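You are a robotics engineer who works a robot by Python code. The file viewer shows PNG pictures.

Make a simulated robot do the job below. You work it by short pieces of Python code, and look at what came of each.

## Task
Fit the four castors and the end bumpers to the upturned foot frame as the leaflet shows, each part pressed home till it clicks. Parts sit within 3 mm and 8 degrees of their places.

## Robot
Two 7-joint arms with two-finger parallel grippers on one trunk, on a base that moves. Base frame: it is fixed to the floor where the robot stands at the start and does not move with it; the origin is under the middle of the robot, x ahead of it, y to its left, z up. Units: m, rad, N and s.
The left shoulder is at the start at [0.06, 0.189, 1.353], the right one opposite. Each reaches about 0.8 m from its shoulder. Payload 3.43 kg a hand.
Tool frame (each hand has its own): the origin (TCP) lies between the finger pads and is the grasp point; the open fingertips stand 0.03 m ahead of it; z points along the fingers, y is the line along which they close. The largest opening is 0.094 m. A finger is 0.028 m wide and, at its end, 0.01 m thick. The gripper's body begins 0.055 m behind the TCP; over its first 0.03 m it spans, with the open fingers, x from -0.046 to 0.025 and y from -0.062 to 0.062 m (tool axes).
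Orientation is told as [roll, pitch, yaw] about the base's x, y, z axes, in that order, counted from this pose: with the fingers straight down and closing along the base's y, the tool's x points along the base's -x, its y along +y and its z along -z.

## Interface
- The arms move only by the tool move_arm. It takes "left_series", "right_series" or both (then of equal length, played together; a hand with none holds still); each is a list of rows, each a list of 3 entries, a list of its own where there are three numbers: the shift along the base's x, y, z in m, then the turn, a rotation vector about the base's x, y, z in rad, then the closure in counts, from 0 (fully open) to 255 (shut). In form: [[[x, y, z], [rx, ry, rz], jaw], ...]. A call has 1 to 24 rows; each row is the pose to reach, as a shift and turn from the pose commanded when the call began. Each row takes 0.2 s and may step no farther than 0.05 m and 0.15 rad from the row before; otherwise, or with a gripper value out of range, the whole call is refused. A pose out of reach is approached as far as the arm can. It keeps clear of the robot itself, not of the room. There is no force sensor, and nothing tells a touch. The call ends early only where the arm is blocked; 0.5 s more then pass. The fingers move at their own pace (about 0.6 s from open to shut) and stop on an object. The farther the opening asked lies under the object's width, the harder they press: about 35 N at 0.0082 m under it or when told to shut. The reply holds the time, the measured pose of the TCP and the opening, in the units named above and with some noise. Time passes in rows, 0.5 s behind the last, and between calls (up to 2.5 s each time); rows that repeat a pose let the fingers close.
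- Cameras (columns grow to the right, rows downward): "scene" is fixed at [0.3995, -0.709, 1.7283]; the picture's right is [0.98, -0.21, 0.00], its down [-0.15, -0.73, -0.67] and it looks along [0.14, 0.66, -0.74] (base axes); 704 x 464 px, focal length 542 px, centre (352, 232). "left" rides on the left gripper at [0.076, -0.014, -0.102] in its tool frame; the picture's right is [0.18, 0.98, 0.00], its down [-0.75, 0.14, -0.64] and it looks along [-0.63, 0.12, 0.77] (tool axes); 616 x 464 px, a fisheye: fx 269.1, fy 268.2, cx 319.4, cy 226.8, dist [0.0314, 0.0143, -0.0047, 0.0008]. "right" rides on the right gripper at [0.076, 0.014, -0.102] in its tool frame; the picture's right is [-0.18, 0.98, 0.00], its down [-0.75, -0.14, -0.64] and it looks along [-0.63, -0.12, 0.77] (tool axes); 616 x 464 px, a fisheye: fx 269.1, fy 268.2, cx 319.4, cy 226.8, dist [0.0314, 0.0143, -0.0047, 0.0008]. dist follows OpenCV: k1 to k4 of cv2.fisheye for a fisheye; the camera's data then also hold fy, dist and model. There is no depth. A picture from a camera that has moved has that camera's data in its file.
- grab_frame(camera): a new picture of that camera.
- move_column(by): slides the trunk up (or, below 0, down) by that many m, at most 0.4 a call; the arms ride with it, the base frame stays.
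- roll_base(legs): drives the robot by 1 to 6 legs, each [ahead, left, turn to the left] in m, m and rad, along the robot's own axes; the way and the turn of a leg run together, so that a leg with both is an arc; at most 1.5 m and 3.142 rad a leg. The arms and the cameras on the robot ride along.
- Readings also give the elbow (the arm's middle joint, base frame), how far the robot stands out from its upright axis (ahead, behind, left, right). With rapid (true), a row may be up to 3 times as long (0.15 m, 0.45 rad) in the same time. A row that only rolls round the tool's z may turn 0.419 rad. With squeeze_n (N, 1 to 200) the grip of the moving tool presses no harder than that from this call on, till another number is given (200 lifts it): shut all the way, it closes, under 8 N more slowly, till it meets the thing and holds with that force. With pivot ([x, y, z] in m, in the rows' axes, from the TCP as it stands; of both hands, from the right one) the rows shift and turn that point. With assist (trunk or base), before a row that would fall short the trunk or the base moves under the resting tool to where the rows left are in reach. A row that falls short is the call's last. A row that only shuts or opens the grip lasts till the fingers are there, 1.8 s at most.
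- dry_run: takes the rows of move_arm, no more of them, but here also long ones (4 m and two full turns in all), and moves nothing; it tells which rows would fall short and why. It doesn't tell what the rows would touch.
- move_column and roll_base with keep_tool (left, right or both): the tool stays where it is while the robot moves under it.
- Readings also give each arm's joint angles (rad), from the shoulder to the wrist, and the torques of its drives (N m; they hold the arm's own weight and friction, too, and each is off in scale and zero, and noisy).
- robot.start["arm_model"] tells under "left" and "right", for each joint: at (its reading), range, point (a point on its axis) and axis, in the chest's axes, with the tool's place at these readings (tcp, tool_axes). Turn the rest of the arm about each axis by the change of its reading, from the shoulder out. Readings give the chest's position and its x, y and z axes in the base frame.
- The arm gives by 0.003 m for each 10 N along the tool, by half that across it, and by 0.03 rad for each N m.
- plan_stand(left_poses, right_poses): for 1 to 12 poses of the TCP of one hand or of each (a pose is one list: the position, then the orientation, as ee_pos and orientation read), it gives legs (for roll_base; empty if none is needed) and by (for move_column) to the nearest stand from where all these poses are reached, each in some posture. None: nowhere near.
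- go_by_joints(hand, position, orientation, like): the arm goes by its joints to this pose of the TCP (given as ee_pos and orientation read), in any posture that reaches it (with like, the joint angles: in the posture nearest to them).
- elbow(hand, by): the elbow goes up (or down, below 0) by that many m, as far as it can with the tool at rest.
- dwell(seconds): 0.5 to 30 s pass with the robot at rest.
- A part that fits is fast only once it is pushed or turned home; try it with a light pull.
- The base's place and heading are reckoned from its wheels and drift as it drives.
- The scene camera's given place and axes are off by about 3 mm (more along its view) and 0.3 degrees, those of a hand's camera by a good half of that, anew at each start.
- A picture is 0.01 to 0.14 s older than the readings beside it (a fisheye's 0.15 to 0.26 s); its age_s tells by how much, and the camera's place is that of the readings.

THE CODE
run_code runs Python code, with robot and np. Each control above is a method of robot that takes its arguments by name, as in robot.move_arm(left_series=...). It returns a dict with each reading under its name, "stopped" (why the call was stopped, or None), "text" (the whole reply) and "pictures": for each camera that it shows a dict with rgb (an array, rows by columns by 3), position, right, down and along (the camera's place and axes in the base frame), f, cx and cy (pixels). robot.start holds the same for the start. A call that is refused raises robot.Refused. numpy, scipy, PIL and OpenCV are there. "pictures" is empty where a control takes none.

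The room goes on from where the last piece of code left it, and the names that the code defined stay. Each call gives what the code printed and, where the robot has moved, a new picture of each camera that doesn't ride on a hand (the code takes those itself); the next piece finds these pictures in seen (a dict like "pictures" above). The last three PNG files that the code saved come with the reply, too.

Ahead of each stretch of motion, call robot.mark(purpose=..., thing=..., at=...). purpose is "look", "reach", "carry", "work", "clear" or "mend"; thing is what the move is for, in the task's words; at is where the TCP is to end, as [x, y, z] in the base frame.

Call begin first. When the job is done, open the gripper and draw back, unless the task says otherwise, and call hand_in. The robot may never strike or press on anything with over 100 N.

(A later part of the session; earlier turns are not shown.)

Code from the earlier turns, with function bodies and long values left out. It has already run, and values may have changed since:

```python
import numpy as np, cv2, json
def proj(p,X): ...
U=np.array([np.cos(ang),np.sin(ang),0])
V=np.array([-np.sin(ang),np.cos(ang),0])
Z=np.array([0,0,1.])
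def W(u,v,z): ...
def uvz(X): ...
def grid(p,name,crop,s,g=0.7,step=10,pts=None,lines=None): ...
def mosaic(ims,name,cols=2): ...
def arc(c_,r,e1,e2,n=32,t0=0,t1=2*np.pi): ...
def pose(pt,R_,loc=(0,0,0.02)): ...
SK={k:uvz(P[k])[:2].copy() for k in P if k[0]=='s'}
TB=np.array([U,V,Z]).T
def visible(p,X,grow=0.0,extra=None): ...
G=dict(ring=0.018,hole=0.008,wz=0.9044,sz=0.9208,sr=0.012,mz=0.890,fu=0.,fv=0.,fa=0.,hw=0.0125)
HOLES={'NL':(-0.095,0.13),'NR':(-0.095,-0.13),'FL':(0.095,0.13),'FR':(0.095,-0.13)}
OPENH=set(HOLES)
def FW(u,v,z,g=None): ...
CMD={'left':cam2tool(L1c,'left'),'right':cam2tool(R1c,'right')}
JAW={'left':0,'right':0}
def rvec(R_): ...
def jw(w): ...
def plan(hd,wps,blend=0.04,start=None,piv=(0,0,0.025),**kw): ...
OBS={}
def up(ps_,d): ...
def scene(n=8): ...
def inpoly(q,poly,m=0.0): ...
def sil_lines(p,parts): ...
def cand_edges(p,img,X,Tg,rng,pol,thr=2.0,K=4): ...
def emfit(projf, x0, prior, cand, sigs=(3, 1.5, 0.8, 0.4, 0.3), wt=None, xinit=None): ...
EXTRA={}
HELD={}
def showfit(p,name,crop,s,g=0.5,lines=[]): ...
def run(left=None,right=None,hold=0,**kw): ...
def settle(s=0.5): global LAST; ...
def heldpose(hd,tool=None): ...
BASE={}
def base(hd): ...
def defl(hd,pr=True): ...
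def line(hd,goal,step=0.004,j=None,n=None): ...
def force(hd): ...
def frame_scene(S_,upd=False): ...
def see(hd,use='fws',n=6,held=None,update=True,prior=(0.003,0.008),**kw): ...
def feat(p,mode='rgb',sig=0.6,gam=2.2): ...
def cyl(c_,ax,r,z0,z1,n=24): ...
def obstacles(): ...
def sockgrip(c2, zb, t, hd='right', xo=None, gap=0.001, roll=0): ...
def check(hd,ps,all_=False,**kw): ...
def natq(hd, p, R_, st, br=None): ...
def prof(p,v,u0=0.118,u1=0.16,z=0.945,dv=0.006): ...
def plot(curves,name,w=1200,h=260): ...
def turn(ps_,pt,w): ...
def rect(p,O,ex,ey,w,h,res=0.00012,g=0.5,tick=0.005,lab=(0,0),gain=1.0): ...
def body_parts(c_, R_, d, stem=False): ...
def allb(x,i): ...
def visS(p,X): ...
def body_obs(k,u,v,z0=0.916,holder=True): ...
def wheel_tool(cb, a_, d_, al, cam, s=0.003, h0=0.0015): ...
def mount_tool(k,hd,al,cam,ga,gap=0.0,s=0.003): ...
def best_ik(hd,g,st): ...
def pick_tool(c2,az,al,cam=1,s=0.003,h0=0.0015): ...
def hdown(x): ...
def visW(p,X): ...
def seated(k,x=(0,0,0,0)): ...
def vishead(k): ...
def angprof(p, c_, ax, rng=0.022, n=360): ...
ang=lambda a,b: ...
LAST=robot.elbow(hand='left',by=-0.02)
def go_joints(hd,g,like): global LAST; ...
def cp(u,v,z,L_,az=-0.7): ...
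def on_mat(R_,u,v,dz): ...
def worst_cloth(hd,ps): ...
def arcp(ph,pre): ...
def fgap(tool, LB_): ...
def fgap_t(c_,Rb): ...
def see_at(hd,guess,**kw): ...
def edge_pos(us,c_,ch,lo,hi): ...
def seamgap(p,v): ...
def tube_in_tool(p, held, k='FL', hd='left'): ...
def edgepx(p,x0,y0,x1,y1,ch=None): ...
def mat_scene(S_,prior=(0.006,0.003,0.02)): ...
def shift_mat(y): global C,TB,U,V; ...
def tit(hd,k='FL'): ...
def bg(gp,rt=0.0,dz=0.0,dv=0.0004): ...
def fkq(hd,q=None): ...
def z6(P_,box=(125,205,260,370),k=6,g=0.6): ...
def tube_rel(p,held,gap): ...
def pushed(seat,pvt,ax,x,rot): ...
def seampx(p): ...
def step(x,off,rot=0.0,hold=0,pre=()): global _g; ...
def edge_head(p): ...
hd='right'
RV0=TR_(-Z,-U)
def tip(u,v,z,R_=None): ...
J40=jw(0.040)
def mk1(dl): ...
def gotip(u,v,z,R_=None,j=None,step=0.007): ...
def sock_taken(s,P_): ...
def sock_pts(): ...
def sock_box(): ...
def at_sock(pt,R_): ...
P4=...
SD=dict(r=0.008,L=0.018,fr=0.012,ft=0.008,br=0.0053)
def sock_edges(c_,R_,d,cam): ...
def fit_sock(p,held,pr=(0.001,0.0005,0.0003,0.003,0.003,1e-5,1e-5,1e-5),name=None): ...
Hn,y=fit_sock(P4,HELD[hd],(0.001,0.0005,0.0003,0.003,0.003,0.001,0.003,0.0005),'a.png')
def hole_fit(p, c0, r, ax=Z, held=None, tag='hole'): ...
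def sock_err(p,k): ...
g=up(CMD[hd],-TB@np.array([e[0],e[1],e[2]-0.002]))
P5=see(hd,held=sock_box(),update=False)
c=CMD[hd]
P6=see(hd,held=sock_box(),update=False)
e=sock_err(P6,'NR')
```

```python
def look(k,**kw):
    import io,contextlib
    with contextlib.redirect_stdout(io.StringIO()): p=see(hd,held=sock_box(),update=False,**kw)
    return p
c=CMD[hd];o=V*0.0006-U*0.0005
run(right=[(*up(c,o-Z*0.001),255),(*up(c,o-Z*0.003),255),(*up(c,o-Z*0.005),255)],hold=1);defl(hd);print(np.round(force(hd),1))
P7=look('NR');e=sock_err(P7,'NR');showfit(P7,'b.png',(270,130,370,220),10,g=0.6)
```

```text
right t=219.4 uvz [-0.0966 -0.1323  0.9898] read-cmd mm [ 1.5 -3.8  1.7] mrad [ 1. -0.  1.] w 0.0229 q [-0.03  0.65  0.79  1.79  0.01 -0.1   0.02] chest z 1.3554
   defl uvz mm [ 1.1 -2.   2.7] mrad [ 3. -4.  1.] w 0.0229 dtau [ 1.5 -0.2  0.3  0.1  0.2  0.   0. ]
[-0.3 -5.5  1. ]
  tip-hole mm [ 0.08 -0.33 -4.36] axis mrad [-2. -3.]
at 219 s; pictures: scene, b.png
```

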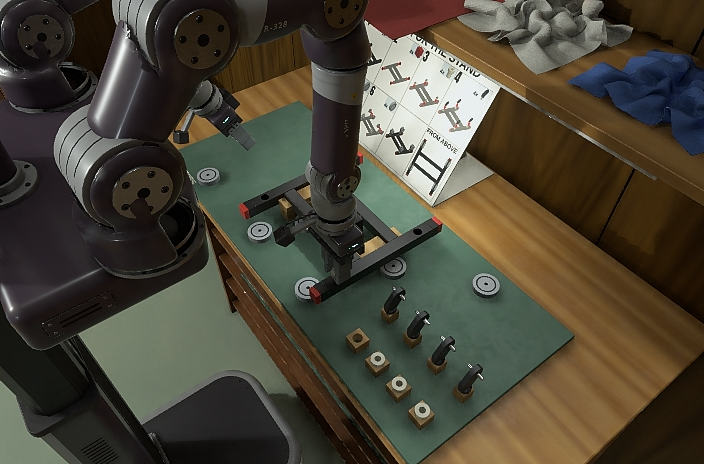

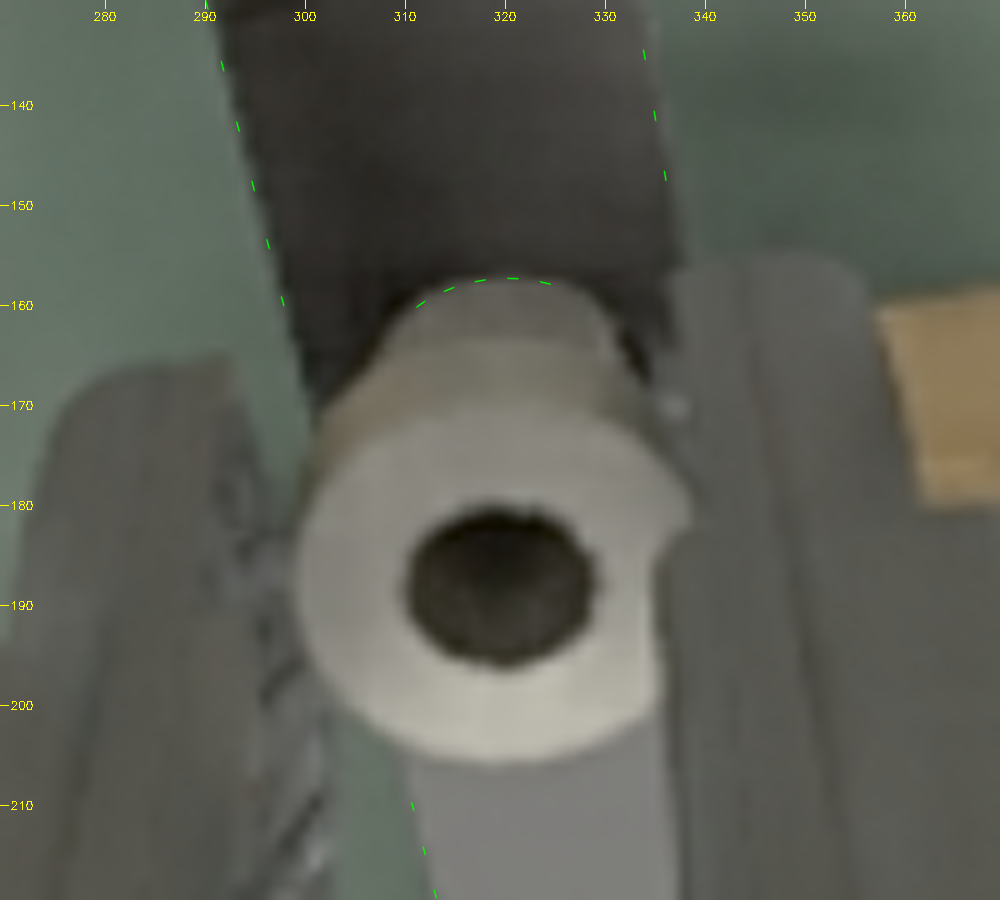

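```python
cS=CMD[hd];zc=-0.0075;SL=[]
def sstep(zs,k,hold=1,o=np.zeros(3),**kw):
    import io,contextlib
    with contextlib.redirect_stdout(io.StringIO()):
        run(right=[(*up(cS,o+Z*(z-zc)),255) for z in zs],hold=hold,**kw);F=force(hd);tq=np.array(LAST[hd+'_joint torques'])-BASE[hd][2]
        gs=up(cS,Z*(max(zs[-1]+0.001,-0.018)-zc));p=see_at(hd,gs,held=sock_box());c_,R_=heldpose(hd,p['tool'])
    e=(c_-FW(*HOLES[k],0.945))@TB*1e3;SL.append(p)
    print('cmd %.1f flange-seat'%((zs[-1]+0.018)*1e3),np.round(e,2),'axis',np.round(R_[:,2]@TB*1e3)[:2],'F',np.round(F,1),'tq',np.round(tq,1),'w',LAST[hd+'_gripper_width']);return e,F
robot.mark(purpose='work',thing='castor socket',at=list(map(float,at_sock(FW(*HOLES['NR'],0.945),RV0)[0])))
e,F=sstep([-0.0105,-0.0135,-0.016],'NR');base(hd)
for z in(-0.0178,-0.0192,-0.0206,-0.022):
    e,F=sstep([z],'NR')
    if F[2]<-11: break
mosaic([z6(P_,(140,215,275,365),5,0.55) for P_ in SL],'b.png',3)
```

```text
cmd 2.0 flange-seat [-0.08 -0.31  5.37] axis [-3. -3.] F [-0.1 -3.7 -1.1] tq [ 1.   0.4  0.2  0.2  0.3 -0.  -0. ] w 0.0229
cmd 0.2 flange-seat [-0.54 -0.3   2.76] axis [-3. -2.] F [-0.9  1.8  0.3] tq [-0.5  0.3  0.4  0.5 -0.   0.2  0. ] w 0.0229
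cmd -1.2 flange-seat [-0.67 -0.25  1.25] axis [-2. -2.] F [ 0.3  1.5 -2. ] tq [-0.4  0.3  0.3 -0.3 -0.2 -0.   0. ] w 0.0229
cmd -2.6 flange-seat [-0.25  0.3   0.09] axis [ 0. -4.] F [ 1.  -3.2 -3.3] tq [ 0.9  0.4  0.4 -0.5  0.3 -0.3  0. ] w 0.0229
cmd -4.0 flange-seat [-0.19  0.33  0.08] axis [ 0. -5.] F [-0.6  3.6 -4.9] tq [-1.   1.5  1.2  0.2 -0.2  0.2  0.1] w 0.0229
at 223 s; pictures: scene, b.png
```

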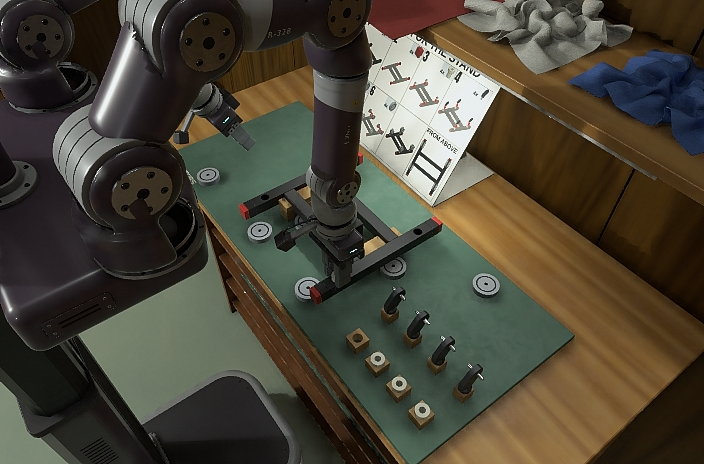

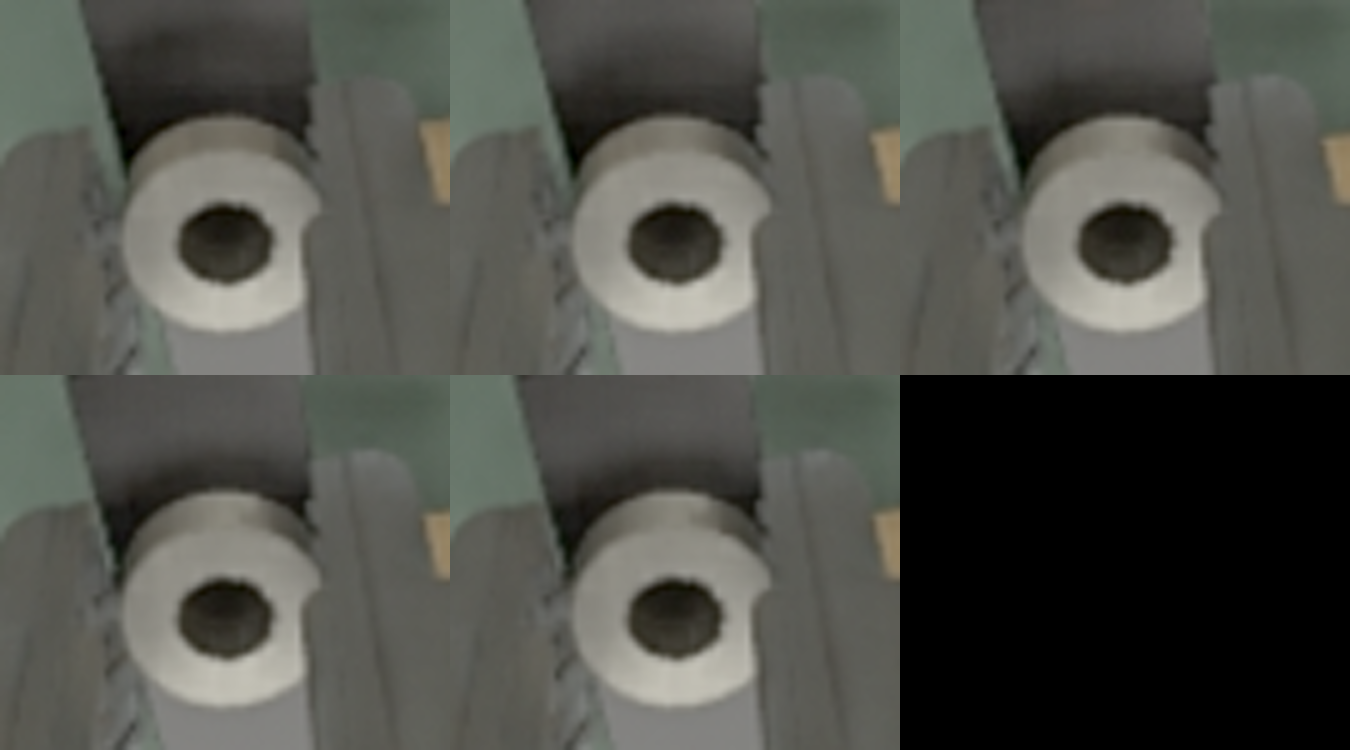

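```python
e,F=sstep([-0.0232,-0.0242],'NR',hold=0)
e,F=sstep([-0.022,-0.0195],'NR',hold=0,squeeze_n=2)
for z in(-0.017,-0.015):
    e,F=sstep([z-0.001,z],'NR',hold=1)
    if F[2]>6: break
mosaic([z6(P_,(140,215,275,365),5,0.55) for P_ in SL[-4:]],'b.png',2)
```

```text
cmd -6.2 flange-seat [-0.36  0.3   0.02] axis [-4. -2.] F [  0.1   3.2 -16.1] tq [-0.9  4.4  2.4  0.2 -0.1  0.  -0. ] w 0.0229
cmd -1.5 flange-seat [-0.62  0.25 -2.33] axis [-5. -2.] F [-2.1  0.1  5.5] tq [-0.  -0.9  0.5  0.9 -0.1  0.3  0. ] w 0.0237
cmd 1.0 flange-seat [-1.04  0.21 -1.1 ] axis [-6. -3.] F [-1.4  3.5  6.3] tq [-0.9 -1.4 -0.1  0.4 -0.3  0.3  0.1] w 0.0238
at 225 s; pictures: scene, b.png
```

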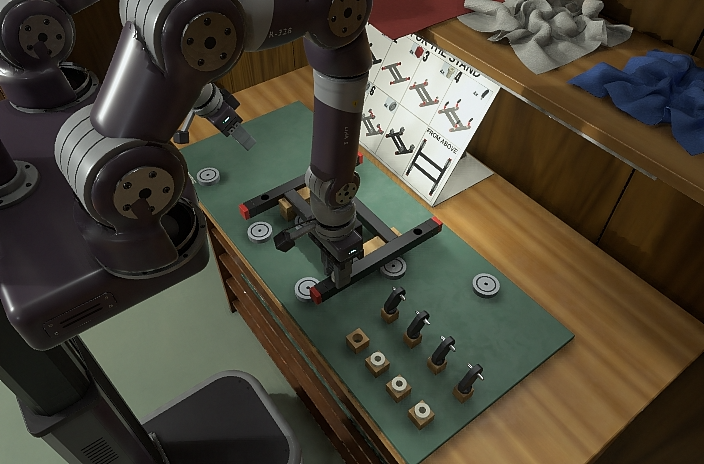

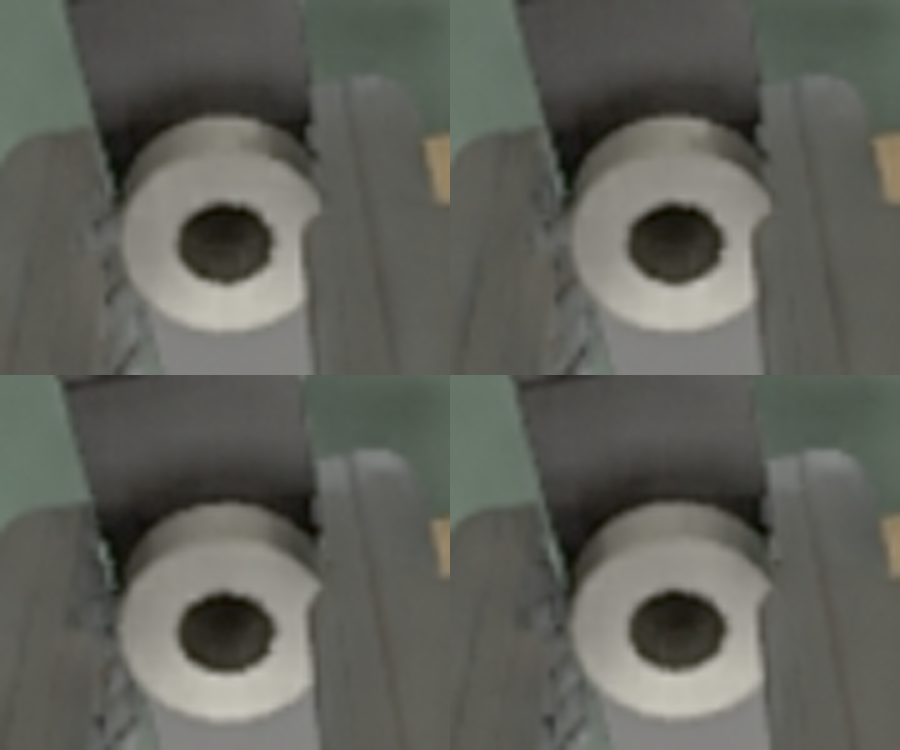

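```python
def sock_world(p,k,pr=(0.0001,0.0003,0.003)):
    img=feat(p);c0=FW(*HOLES[k],0.953);y=np.zeros(3);q=dict(p);q['held']=[]
    def f(y):
        L_=[arc(c0+TB@y,0.0119,U,V,48),arc(c0+TB@y,SD['br'],U,V,24)];return np.concatenate([l[0] for l in L_]),np.concatenate([l[1] for l in L_])
    pol=np.r_[np.full(48,-1),np.full(24,1)]
    for rng,sg in((4,(2,1.2,0.6)),(2,(0.6,0.4,0.3))):
        X,T_=f(y);v=visible(q,X);cand=cand_edges(q,img,X[v],T_[v],rng,pol[v]);y,w,r_,sd,sc=emfit(lambda y:proj(q,f(y)[0][v]),np.zeros(3),pr,cand,sg,xinit=y)
    return np.round(y*1e3,2),int((w>0.5).sum())
for P_ in SL[-5:]: print(sock_world(P_,'NR'))
e,F=sstep([-0.0155,-0.014],'NR',hold=1);print(sock_world(SL[-1],'NR'))
mosaic([z6(P_,(140,215,275,365),5,0.55) for P_ in SL[-2:]],'b.png',2)
```

```text
(array([ 0.02,  0.66, -1.21]), 48)
(array([ 0.04,  0.36, -0.75]), 48)
(array([ 0.04,  0.35, -0.73]), 48)
(array([ 0.06,  0.22, -0.63]), 53)
(array([ 0.05,  0.17, -0.45]), 53)
cmd 4.0 flange-seat [-1.84  0.21  4.05] axis [-6. -1.] F [ 0.7  1.6 -1.2] tq [-0.4  0.  -0.2 -0.4 -0.1 -0.   0. ] w 0.0235
(array([ 0.05,  0.2 , -0.73]), 49)
at 226 s; pictures: scene, b.png
```

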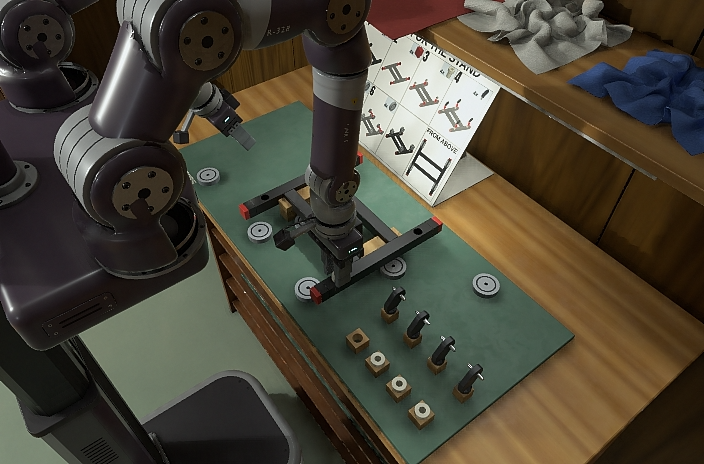

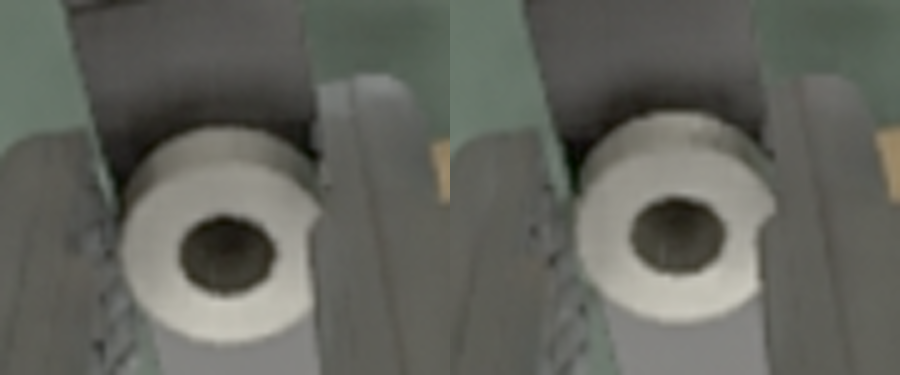

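```python
MS=set()
def sock_mounted(k):
    OPENH.discard(k);MS.add(k);HELD.pop(hd,None);u,v=HOLES[k]
    OBS['ms'+k]=('cyl',[u,v,0.949],2,0.012,0.004)
    EXTRA['F_s'+k]=lambda cam,k=k:[(arc(FW(*HOLES[k],0.9528),0.0119,U,V,24),-1)] if k in MS else []
sock_mounted('NR');CMD[hd]=SL[-1]['tool']
def to_socket(s,R_,via=(),zt=0.9162,off=(0,0,0.03),j0=None):
    t0=CMD[hd][0]+CMD[hd][1]@[0,0,0.03];y=uvz(t0);g=pose(W(*SK[s],zt),R_,off)
    wps=[(*up(CMD[hd],Z*0.014),J40)]+[(*v,J40) for v in via]+[(*up(g,Z*0.05),J40),(*g,J40)]
    return plan(hd,wps,0.03,vend=0.003,acc=0.012,start=(*CMD[hd],jw(0.034)))
ps=to_socket('s2',RV0,[tip(-0.112,-0.20,0.978)])
for p_,R_,j in ps: print(np.round(uvz(p_+R_@[0,0,0.03])*1e3,1),round(j))
if check(hd,ps):
    robot.mark(purpose='reach',thing='castor socket',at=list(map(float,ps[-1][0])))
    run(right=ps,squeeze_n=200);settle(0.5)
    P1=see(hd);print('tip',np.round(uvz(P1['tool'][0]+P1['tool'][1]@[0,0,0.03])*1e3,2),SK['s2']);showfit(P1,'b.png',(240,120,400,240),7,g=0.8)
```

```text
[ -98.4 -133.1  962.3] 148
[-103.9 -159.8  970.9] 146
[-111.6 -197.8  976.8] 146
[-119.3 -236.1  973.3] 146
[-127.  -274.2  968.2] 146
[-130.1 -289.8  945.4] 146
[-130.1 -289.8  925. ] 146
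[-130.1 -289.8  916.2] 146
right rows 8 q_end [ 0.57  0.83  0.77  1.64 -0.01 -0.1  -0.55] maxerr 0.0000 0.000 {} {'fing-msNR': (11.0, 0), 'fing-s2': (9.2, 7), 'fing-sh1': (10.3, 7), 'fing-sh2': (7.1, 7), 'fing-sh3': (10.2, 7)} | every row is in reach
right t=228.1 uvz [-0.1311 -0.2939  0.9428] read-cmd mm [-0.9 -4.1 -3.4] mrad [-5.  9.  3.] w 0.0396 q [ 0.57  0.86  0.72  1.68  0.06 -0.12 -0.63] chest z 1.3549
  locate F_sNR 19/24 bot 11/11 s2 24/24 s3 10/10 s4 24/24 top 34/39 w3 9/9 w3b 7/7 w3o 7/7 xbot 20/20 xtop 42/44 | med 0.18 sd [0.14 0.1  0.14 0.77 1.63 0.92] frame [-0.04  0.2   2.75]
  seen-cmd mm [-0.61 -2.29 -2.04] mrad [-2.  6. -0.] | seen-read [0.1 1.8 1.4] [ 3. -1. -3.]
tip [-130.79 -292.09  914.16] [-0.1301 -0.2898]
at 229 s; pictures: scene, b.png
```

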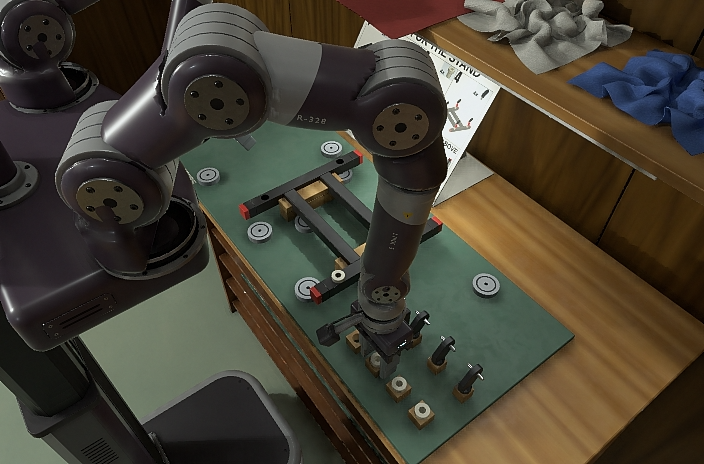

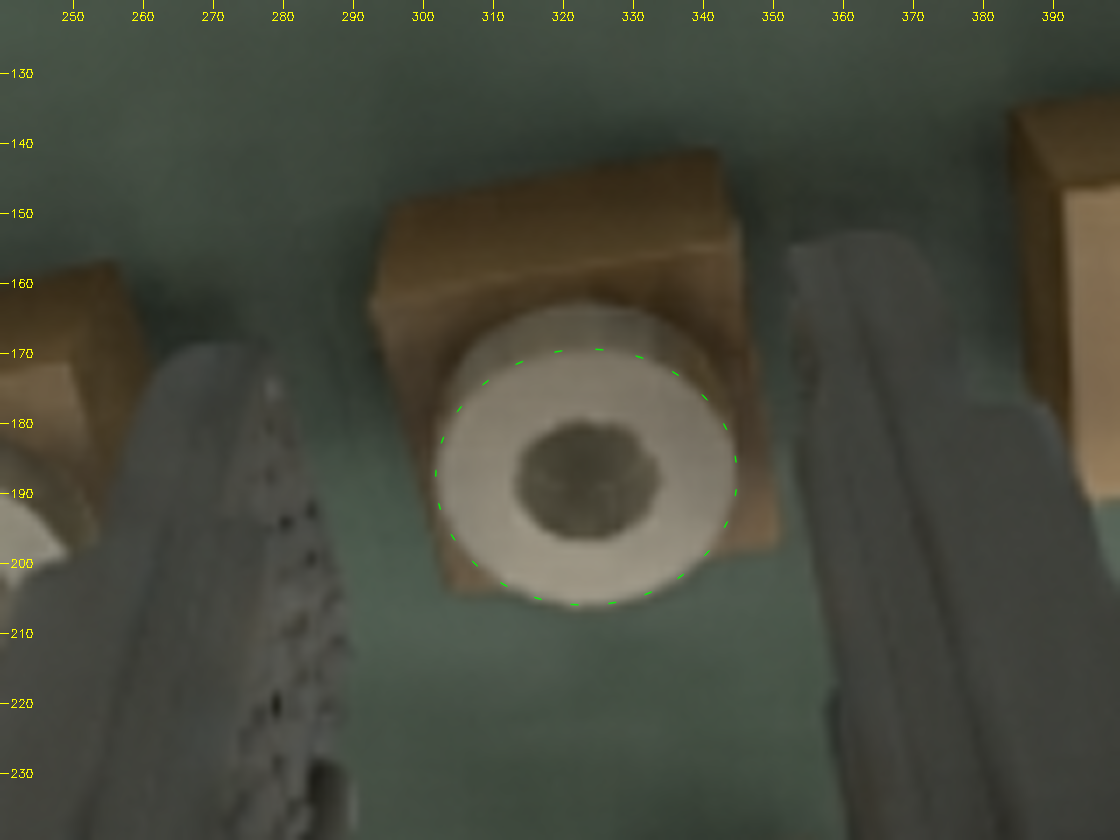

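```python
import io,contextlib
def quiet(f,*a,**k):
    with contextlib.redirect_stdout(io.StringIO()): return f(*a,**k)
def close_on(g,gain=0.9):
    c=CMD[hd];g=(c[0]+gain*(g[0]-c[0]),g[1])
    base(hd);run(**{hd:[(*g,JAW[hd]),(*g,JAW[hd]),(*g,255)]});defl(hd);print(np.round(force(hd),1))
close_on(tip(*SK['s2'],0.9152,RV0))
P3=see(hd,update=False);print('tip',np.round(uvz(P3['tool'][0]+P3['tool'][1]@[0,0,0.03])*1e3,2),np.round(rvec(P3['tool'][1]@RV0.T)@TB*1e3))
showfit(P3,'b.png',(260,130,380,220),8,g=0.8);print(frame_scene(scene()))
```

```text
right t=229.5 uvz [-0.1292 -0.2919  0.9454] read-cmd mm [ 1.  -1.9  0.3] mrad [-4.  3.  2.] w 0.023 q [ 0.56  0.85  0.73  1.68  0.03 -0.12 -0.59] chest z 1.3549
   defl uvz mm [ 1.1 -0.1  1.8] mrad [-1.  2. -1.] w 0.023 dtau [-0.7  0.7 -0.1 -0.4  0.   0.1 -0.1]
[ 1.9  1.7 -3.1]
  locate F_sNR 19/24 bot 13/15 s2 9/14 s3 16/16 s4 24/24 top 32/38 w3 10/10 w3b 7/7 w3o 7/7 xbot 22/22 xtop 42/48 | med 0.16 sd [0.2  0.16 0.16 0.86 1.86 0.94] frame [0.12 0.11 2.46]
  seen-cmd mm [ 1.1  -0.08  0.37] mrad [ 0. -5.  0.] | seen-read [-0.   1.8  0.1] [ 4. -8. -2.]
tip [-129.07 -290.11  915.47] [ 0. -5.  0.]
  frame by scene (mm,mrad) [-0.64 -0.72 -0.16] 489 [0.08 0.07 0.65]
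[-0.0006 -0.0007 -0.0002]
at 230 s; pictures: scene, b.png
```

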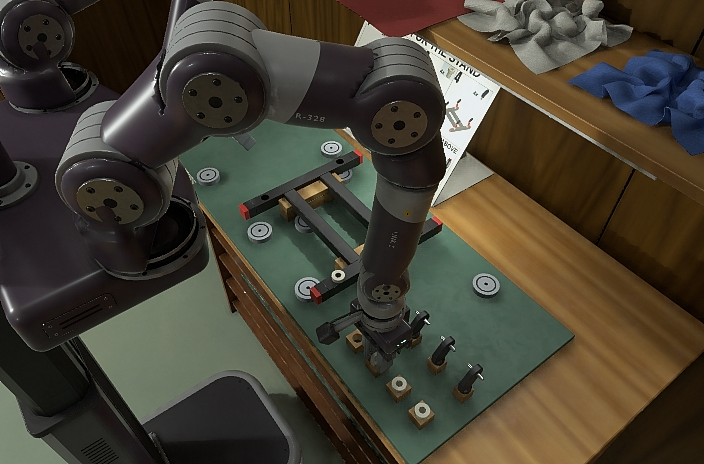

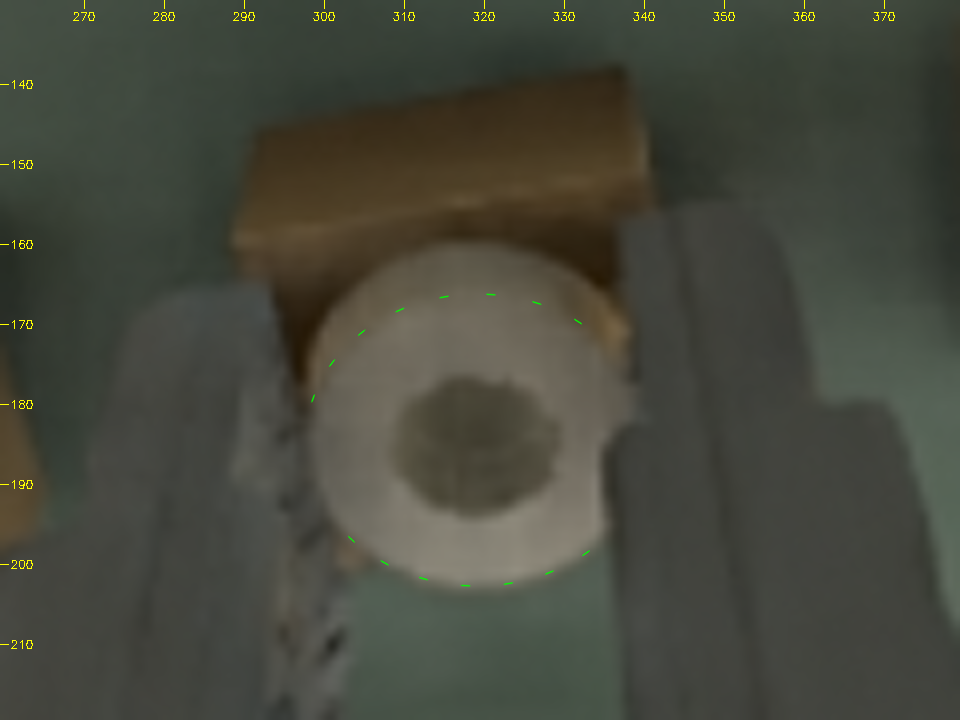

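```python
def setframe():
    y=quiet(frame_scene,scene());G['fu'],G['fv'],G['fa']=y[0]-0.0002,y[1]+0.0003,y[2]
def carry_sock(k,via,Re_,R0_=None,zh=0.0235):
    R0_=CMD[hd][1] if R0_ is None else R0_;c0=heldpose(hd)[0];h=FW(*HOLES[k],0.945)
    wps=[at_sock(c0+Z*0.036,R0_)]+[at_sock(W(*v[:3]),v[3] if len(v)>3 else R0_) for v in via]+[at_sock(h+Z*(zh+0.017),Re_),at_sock(h+Z*zh,Re_)]
    return plan(hd,wps,0.026,vmax=0.035,vend=0.002,acc=0.007)
sock_taken('s2',P3);setframe();CMD[hd]=(P3['tool'][0],CMD[hd][1])
ps=carry_sock('FR',[(-0.112,-0.277,0.985),(-0.05,-0.233,0.998),(0.03,-0.176,0.994)],RV0)
for p_,R_,j in ps: print(np.round(uvz(p_+R_@HELD[hd][0])*1e3,1))
print(worst_cloth(hd,ps))
if check(hd,ps,held=sock_pts(),wmin=0.023,skip=('sh2',)):
    robot.mark(purpose='carry',thing='castor socket',at=list(map(float,at_sock(FW(*HOLES['FR'],0.945),RV0)[0])))
    run(right=ps);settle(0.5)
    P4=see(hd,held=sock_box());showfit(P4,'b.png',(240,100,400,220),7,g=0.6)
    Hn,y=fit_sock(P4,HELD[hd]);e=sock_err(P4,'FR');hh=hole_fit(P4,FW(*HOLES['FR'],0.945),0.0087)
```

```text
held [ 1.09  0.31 32.27]
[-130.3 -289.8  920.3]
[-130.3 -289.8  937. ]
[-123.8 -285.3  961.9]
[-105.8 -272.6  985.9]
[ -78.8 -253.4  992. ]
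[ -51.6 -234.2  997.2]
[ -24.2 -214.6  996.7]
[   3.2 -195.1  995.3]
[  30.6 -175.6  993.7]
[  55.9 -157.6  990.6]
[  76.  -143.3  987.9]
[  90.3 -133.1  984. ]
[  94.1 -130.4  973.8]
[  94.1 -130.4  968.5]
[254, 255, 248, 229, 200, 171, 142, 113, 86, 61, 44, 32, 30, 31]
right rows 14 q_end [-0.02  1.06  0.35  1.23  0.    0.51  0.02] maxerr 0.0000 0.000 {'shelf': 0.03, 'cloth': 0.032} {'held-mat': (7.0, 0), 'held-t-1': (2.5, 13)} | every row is in reach
right t=232.8 uvz [ 0.0958 -0.1315  1.0012] read-cmd mm [ 0.6 -0.8  0.5] mrad [-4.  3.  2.] w 0.023 q [-0.02  1.1   0.23  1.32 -0.01  0.49  0.02] chest z 1.3547
  locate bot 16/16 top 40/41 w6 18/18 w6b 8/11 w6o 14/14 w7 15/15 w7o 16/16 w8 52/52 w8b 12/14 w8o 36/36 xtop 39/44 | med 0.17 sd [0.29 0.29 0.17 2.14 3.11 0.55] frame [-0.27 -1.05  1.28]
  seen-cmd mm [0.41 0.68 1.48] mrad [-2. -0.  3.] | seen-read [-0.3  1.5  0.9] [ 2. -5.  1.]
  sock fit [-0.36 -0.28  0.29 -1.43  1.37 -0.    0.   -0.  ] sd [0.14 0.06 0.24 2.52 2.52 0.01 0.01 0.01] 76 97
  tip-hole mm [-0.42  1.12  6.98] axis mrad [5. 2.]
  hole fit [0. 0. 0.] sd [1.  1.  0.1] 0 9
at 233 s; pictures: scene, b.png
```

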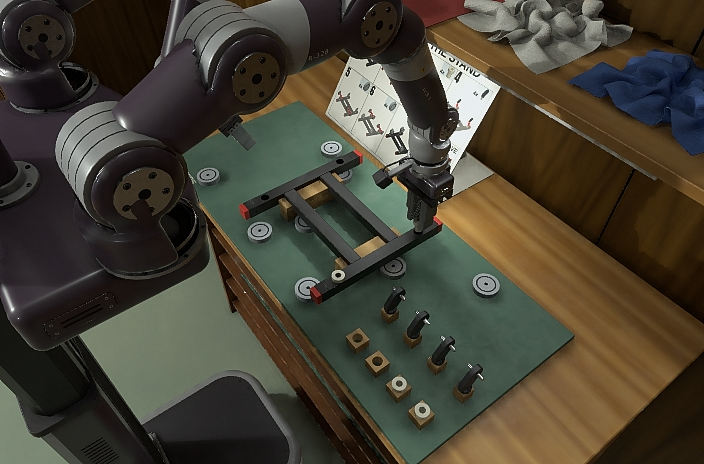

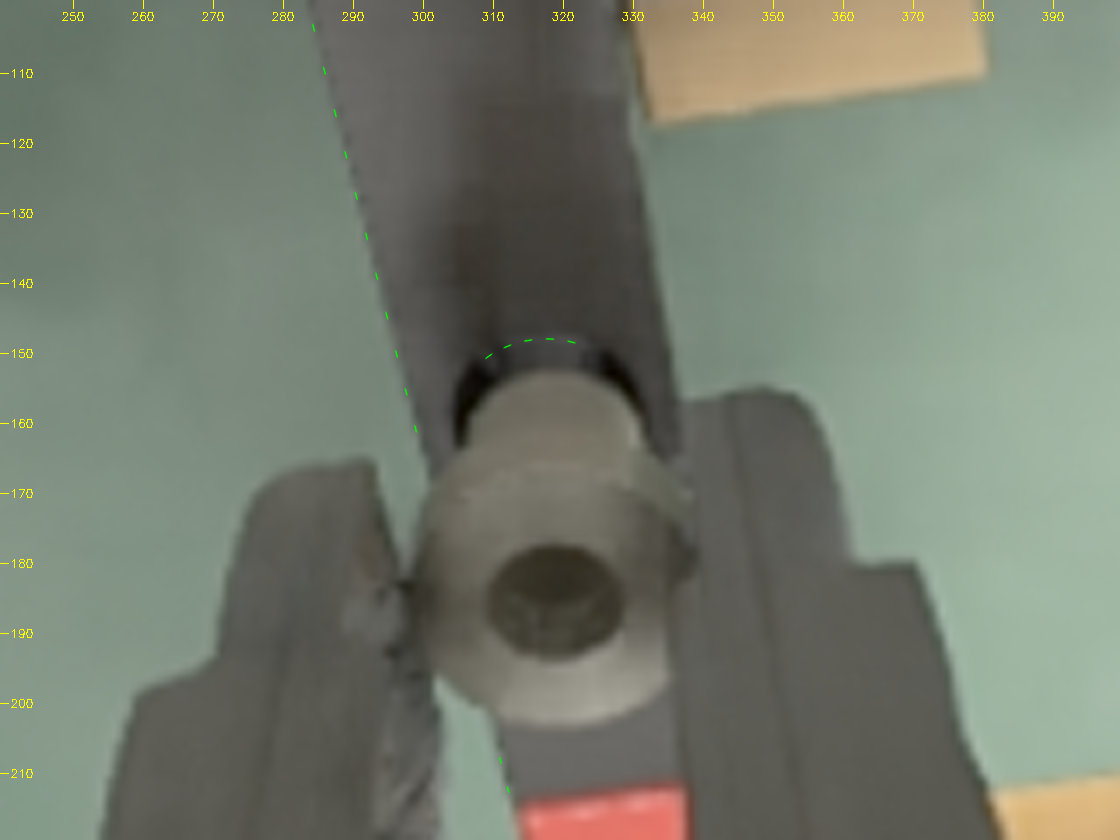

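```python
def held_hulls(p):
    c_,R_=heldpose(hd,p['tool']);return [cyl(c_,R_[:,2],0.012,0,0.008),cyl(c_,R_[:,2],SD['r'],-SD['L'],0)]
def hole_fit(p,c0,r,parts=None,pol=1,name=None,mar=1.3):
    img=feat(p);y=np.zeros(3);q=dict(p);q['held']=[];parts=held_hulls(p) if parts is None else parts
    f=lambda y:arc(c0+U*y[0]+V*y[1],r+y[2],U,V,72)
    for rng,sg in((2.5,(1.2,0.8,0.6)),(1.5,(0.6,0.4,0.3))):
        X,T_=f(y);v=visible(q,X)
        for h_ in parts: v&=~inpoly(proj(p,X),proj(p,h_),mar)
        if v.sum()<3: print('  no rim');return c0
        cand=cand_edges(p,img,X[v],T_[v],rng,pol);y,w,r_,sd,sc=emfit(lambda y:proj(p,f(y)[0][v]),np.zeros(3),[0.0007,0.0007,0.0001],cand,sg,xinit=y)
    print('  rim fit',np.round(y*1e3,2),'sd',np.round(sd*1e3,2),(w>0.5).sum(),len(w))
    if name: X,T_=f(y);c=proj(p,c0).astype(int);grid(p,name,(c[0]-40,c[1]-30,c[0]+40,c[1]+50),11,g=0.6,lines=[np.array([a_-b_*2e-4,a_+b_*2e-4]) for a_,b_ in zip(X[v],T_[v])]+sil_lines(p,parts))
    return c0+U*y[0]+V*y[1]
HELD[hd]=(Hn[0]-np.array([0,0,0.0002]),Hn[1]);e=sock_err(P4,'FR')
hh=hole_fit(P4,FW(*HOLES['FR'],0.945),0.0088,name='b.png');print(frame_scene(scene()))
```

```text
tip-hole mm [-0.09  0.86  6.89] axis mrad [6. 1.]
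  rim fit [-0.92 -0.27  0.01] sd [0.28 0.16 0.1 ] 12 37
  frame by scene (mm,mrad) [-0.63 -0.73  0.24] 578 [0.08 0.06 0.62]
[-0.0006 -0.0007  0.0002]
at 233 s; pictures: b.png
```

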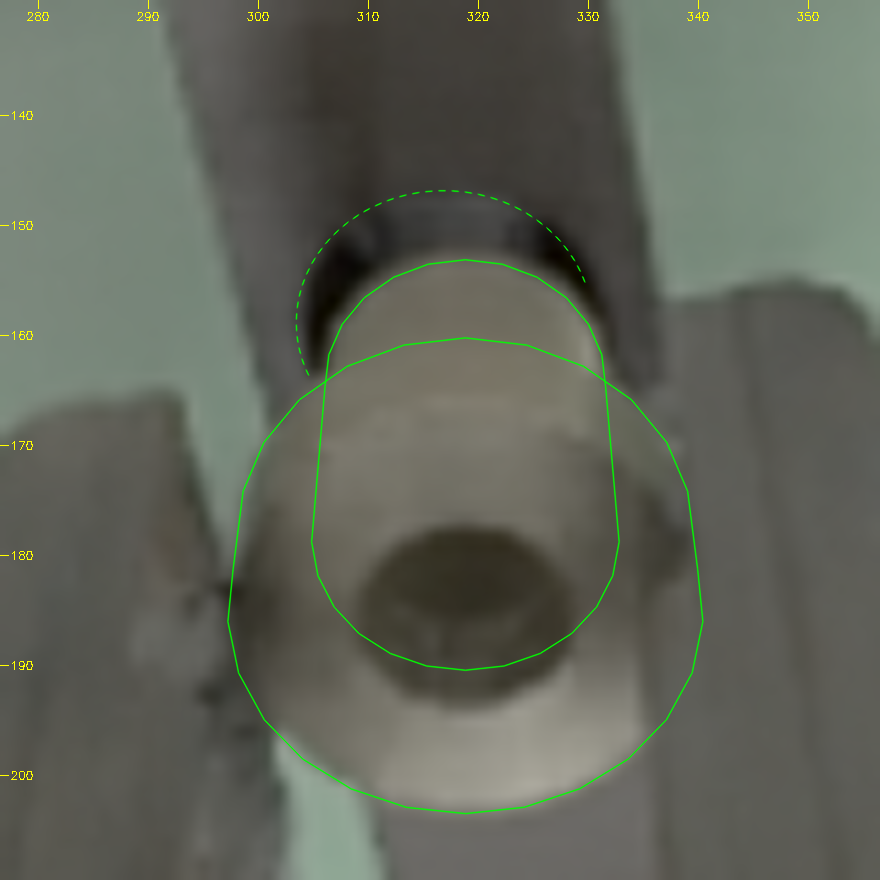

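```python
c=CMD[hd];o=-U*0.0003-V*0.0008
run(right=[(*up(c,o-Z*0.002),255),(*up(c,o-Z*0.004),255),(*up(c,o-Z*0.0052),255)]);settle(0.5)
P5=look('FR');e=sock_err(P5,'FR');hh=hole_fit(P5,FW(*HOLES['FR'],0.945),0.0088,name='b.png');print(np.round(P5['frame']*1e3,2))
```

```text
right t=234.1 uvz [ 0.0953 -0.1304  0.9967] read-cmd mm [ 0.   0.4 -0.3] mrad [-2.  5. -1.] w 0.023 q [-0.02  1.12  0.23  1.31 -0.01  0.48  0.03] chest z 1.3547
  tip-hole mm [-0.11  1.19  0.95] axis mrad [5. 0.]
  rim fit [-0.88 -0.37  0.01] sd [0.46 0.25 0.1 ] 7 24
[-0.3  -1.06  1.05]
at 235 s; pictures: scene, b.png
```

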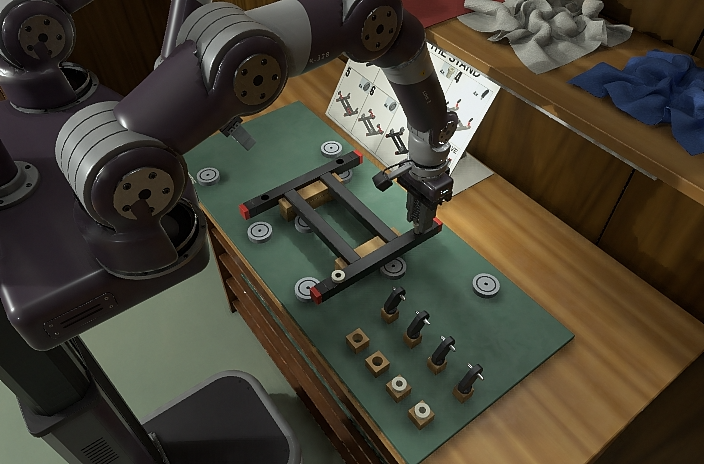

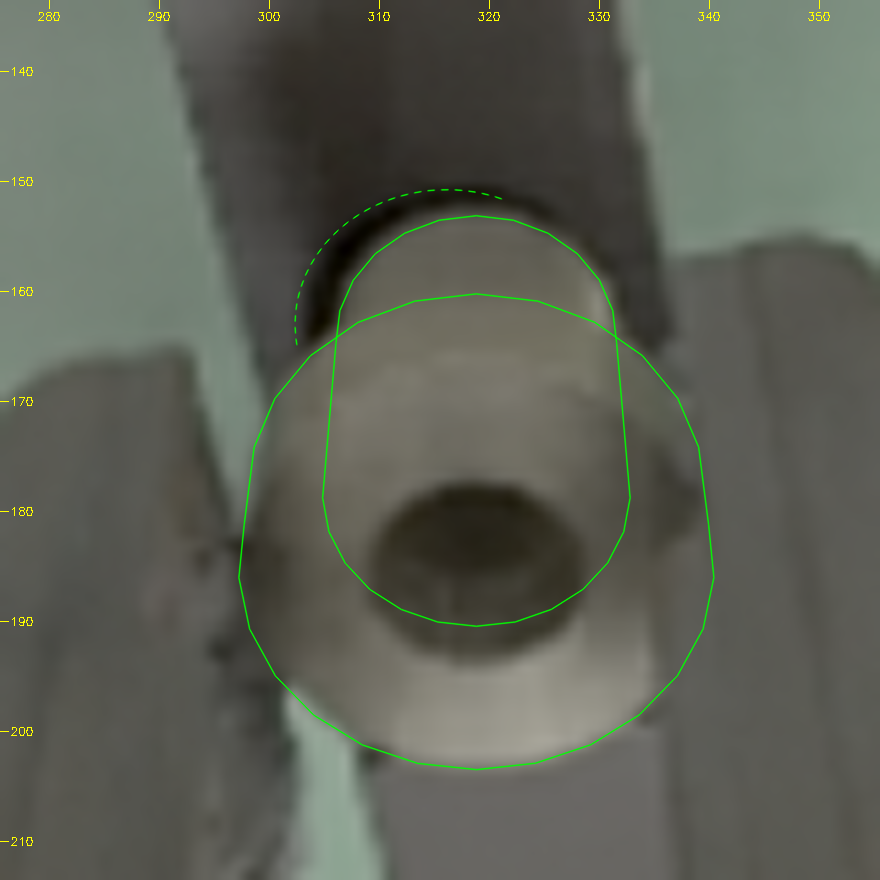

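```python
base(hd);c=CMD[hd];o=-U*0.0002-V*0.0014
run(right=[(*up(c,o),255),(*up(c,o),255),(*up(c,o-Z*0.0015),255),(*up(c,o-Z*0.0035),255),(*up(c,o-Z*0.0055),255)],hold=1);defl(hd);print(np.round(force(hd),1))
P6=look('FR');e=sock_err(P6,'FR');hh=hole_fit(P6,FW(*HOLES['FR'],0.945),0.0088,name='b.png',mar=-1);print(np.round(P6['frame']*1e3,2))
```

```text
right t=236.1 uvz [ 0.0952 -0.1321  0.9912] read-cmd mm [ 0.1  0.1 -0.3] mrad [-2.  5. -1.] w 0.023 q [-0.02  1.13  0.24  1.3  -0.01  0.48  0.02] chest z 1.3547
   defl uvz mm [ 0.1 -0.3 -0.1] mrad [0. 0. 0.] w 0.023 dtau [ 0.2 -0.8  0.2 -0.1 -0.  -0.   0. ]
[-0.7 -0.4  1.6]
  tip-hole mm [ 0.55 -0.18 -3.74] axis mrad [6. 0.]
  rim fit [0. 0. 0.] sd [0.7 0.7 0.1] 0 29
[-1.64 -1.01 -0.21]
at 236 s; pictures: scene, b.png
```

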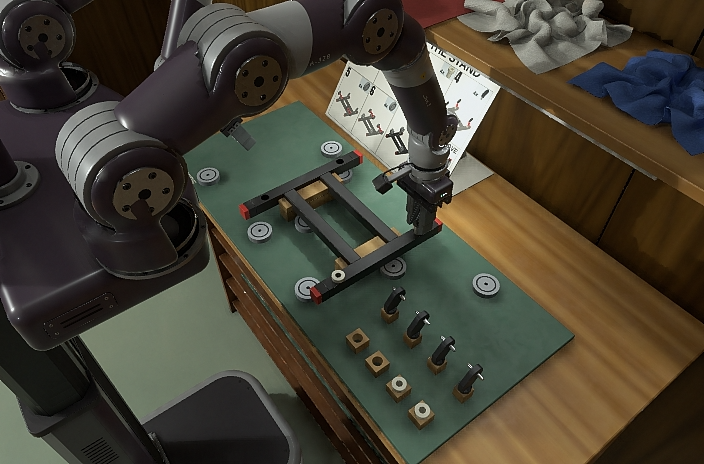

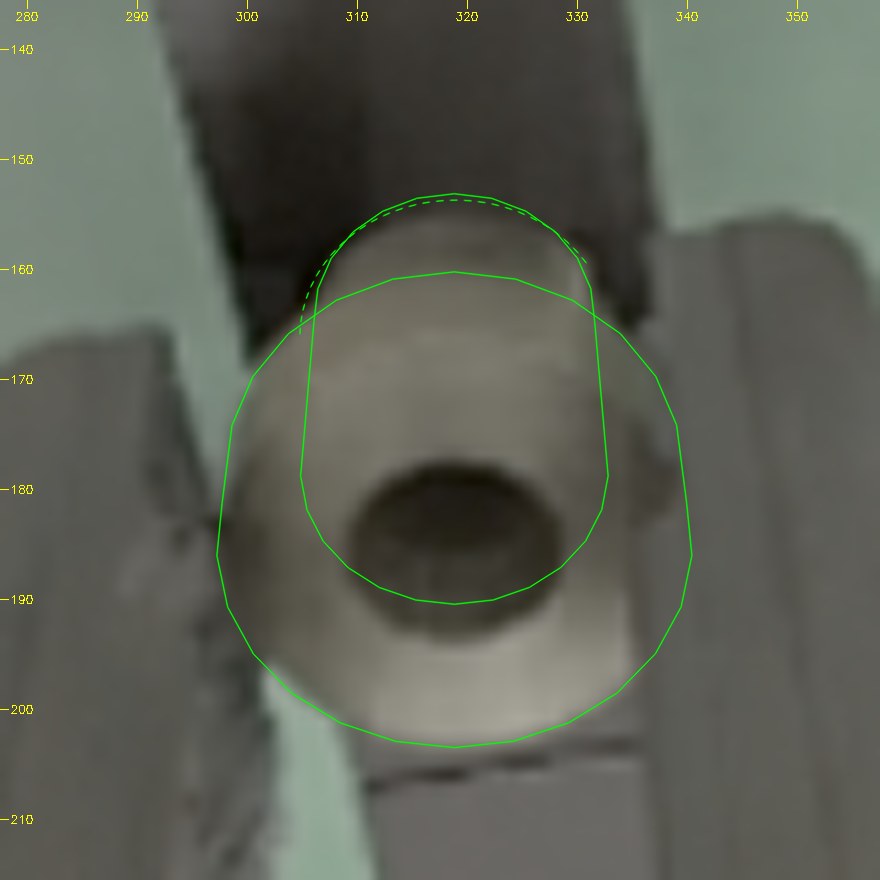

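```python
cS=CMD[hd];zc=-0.00455;SL=[]
robot.mark(purpose='work',thing='castor socket',at=list(map(float,at_sock(FW(*HOLES['FR'],0.945),RV0)[0])))
e,F=sstep([-0.008,-0.012,-0.0155,-0.018,-0.020,-0.022],'FR',hold=0);print(sock_world(SL[-1],'FR'))
mosaic([z6(P_,(140,215,275,365),5,0.55) for P_ in SL],'b.png',1)
```

```text
cmd -4.0 flange-seat [-0.56 -0.02  0.91] axis [-1.  0.] F [ 1.9 -0.2 -9.5] tq [ 0.2  3.6  2.1  0.6  0.1 -0.4 -0. ] w 0.023
(array([-0.04, -0.12, -0.35]), 48)
at 237 s; pictures: scene, b.png
```

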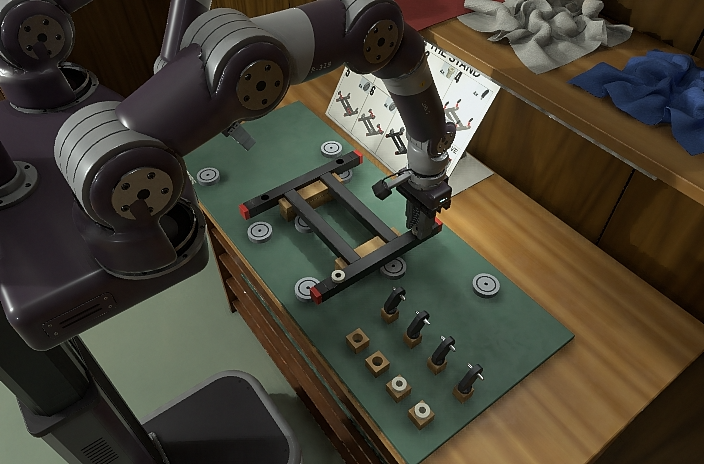

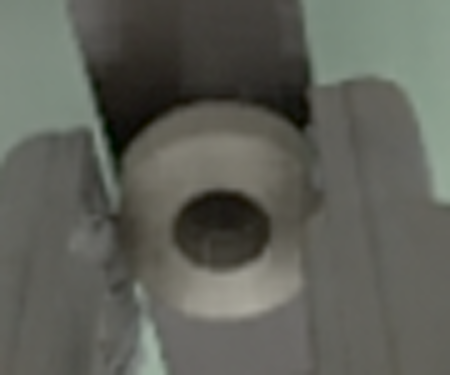

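```python
e,F=sstep([-0.023,-0.023,-0.021,-0.019,-0.018],'FR',hold=0);print(sock_world(SL[-1],'FR'))
e,F=sstep([-0.018,-0.017,-0.0158,-0.0146,-0.0135],'FR',hold=1,squeeze_n=2);print(sock_world(SL[-1],'FR'))
mosaic([z6(P_,(140,215,275,365),5,0.55) for P_ in SL],'b.png',3)
```

```text
cmd 0.0 flange-seat [-0.89  0.45  0.92] axis [18.  1.] F [-1.6 -3.6  2.6] tq [ 1.6 -0.8  0.5  0.3 -0.4  0.1  0. ] w 0.023
(array([-0.03,  0.29, -0.77]), 46)
cmd 4.5 flange-seat [-1.68  0.49  5.2 ] axis [20. -5.] F [ 1.1 -5.3 -0.9] tq [ 2.5  0.  -0.1 -0.6 -0.6  0.  -0. ] w 0.0238
(array([-0.  ,  0.37, -0.85]), 47)
at 240 s; pictures: scene, b.png
```

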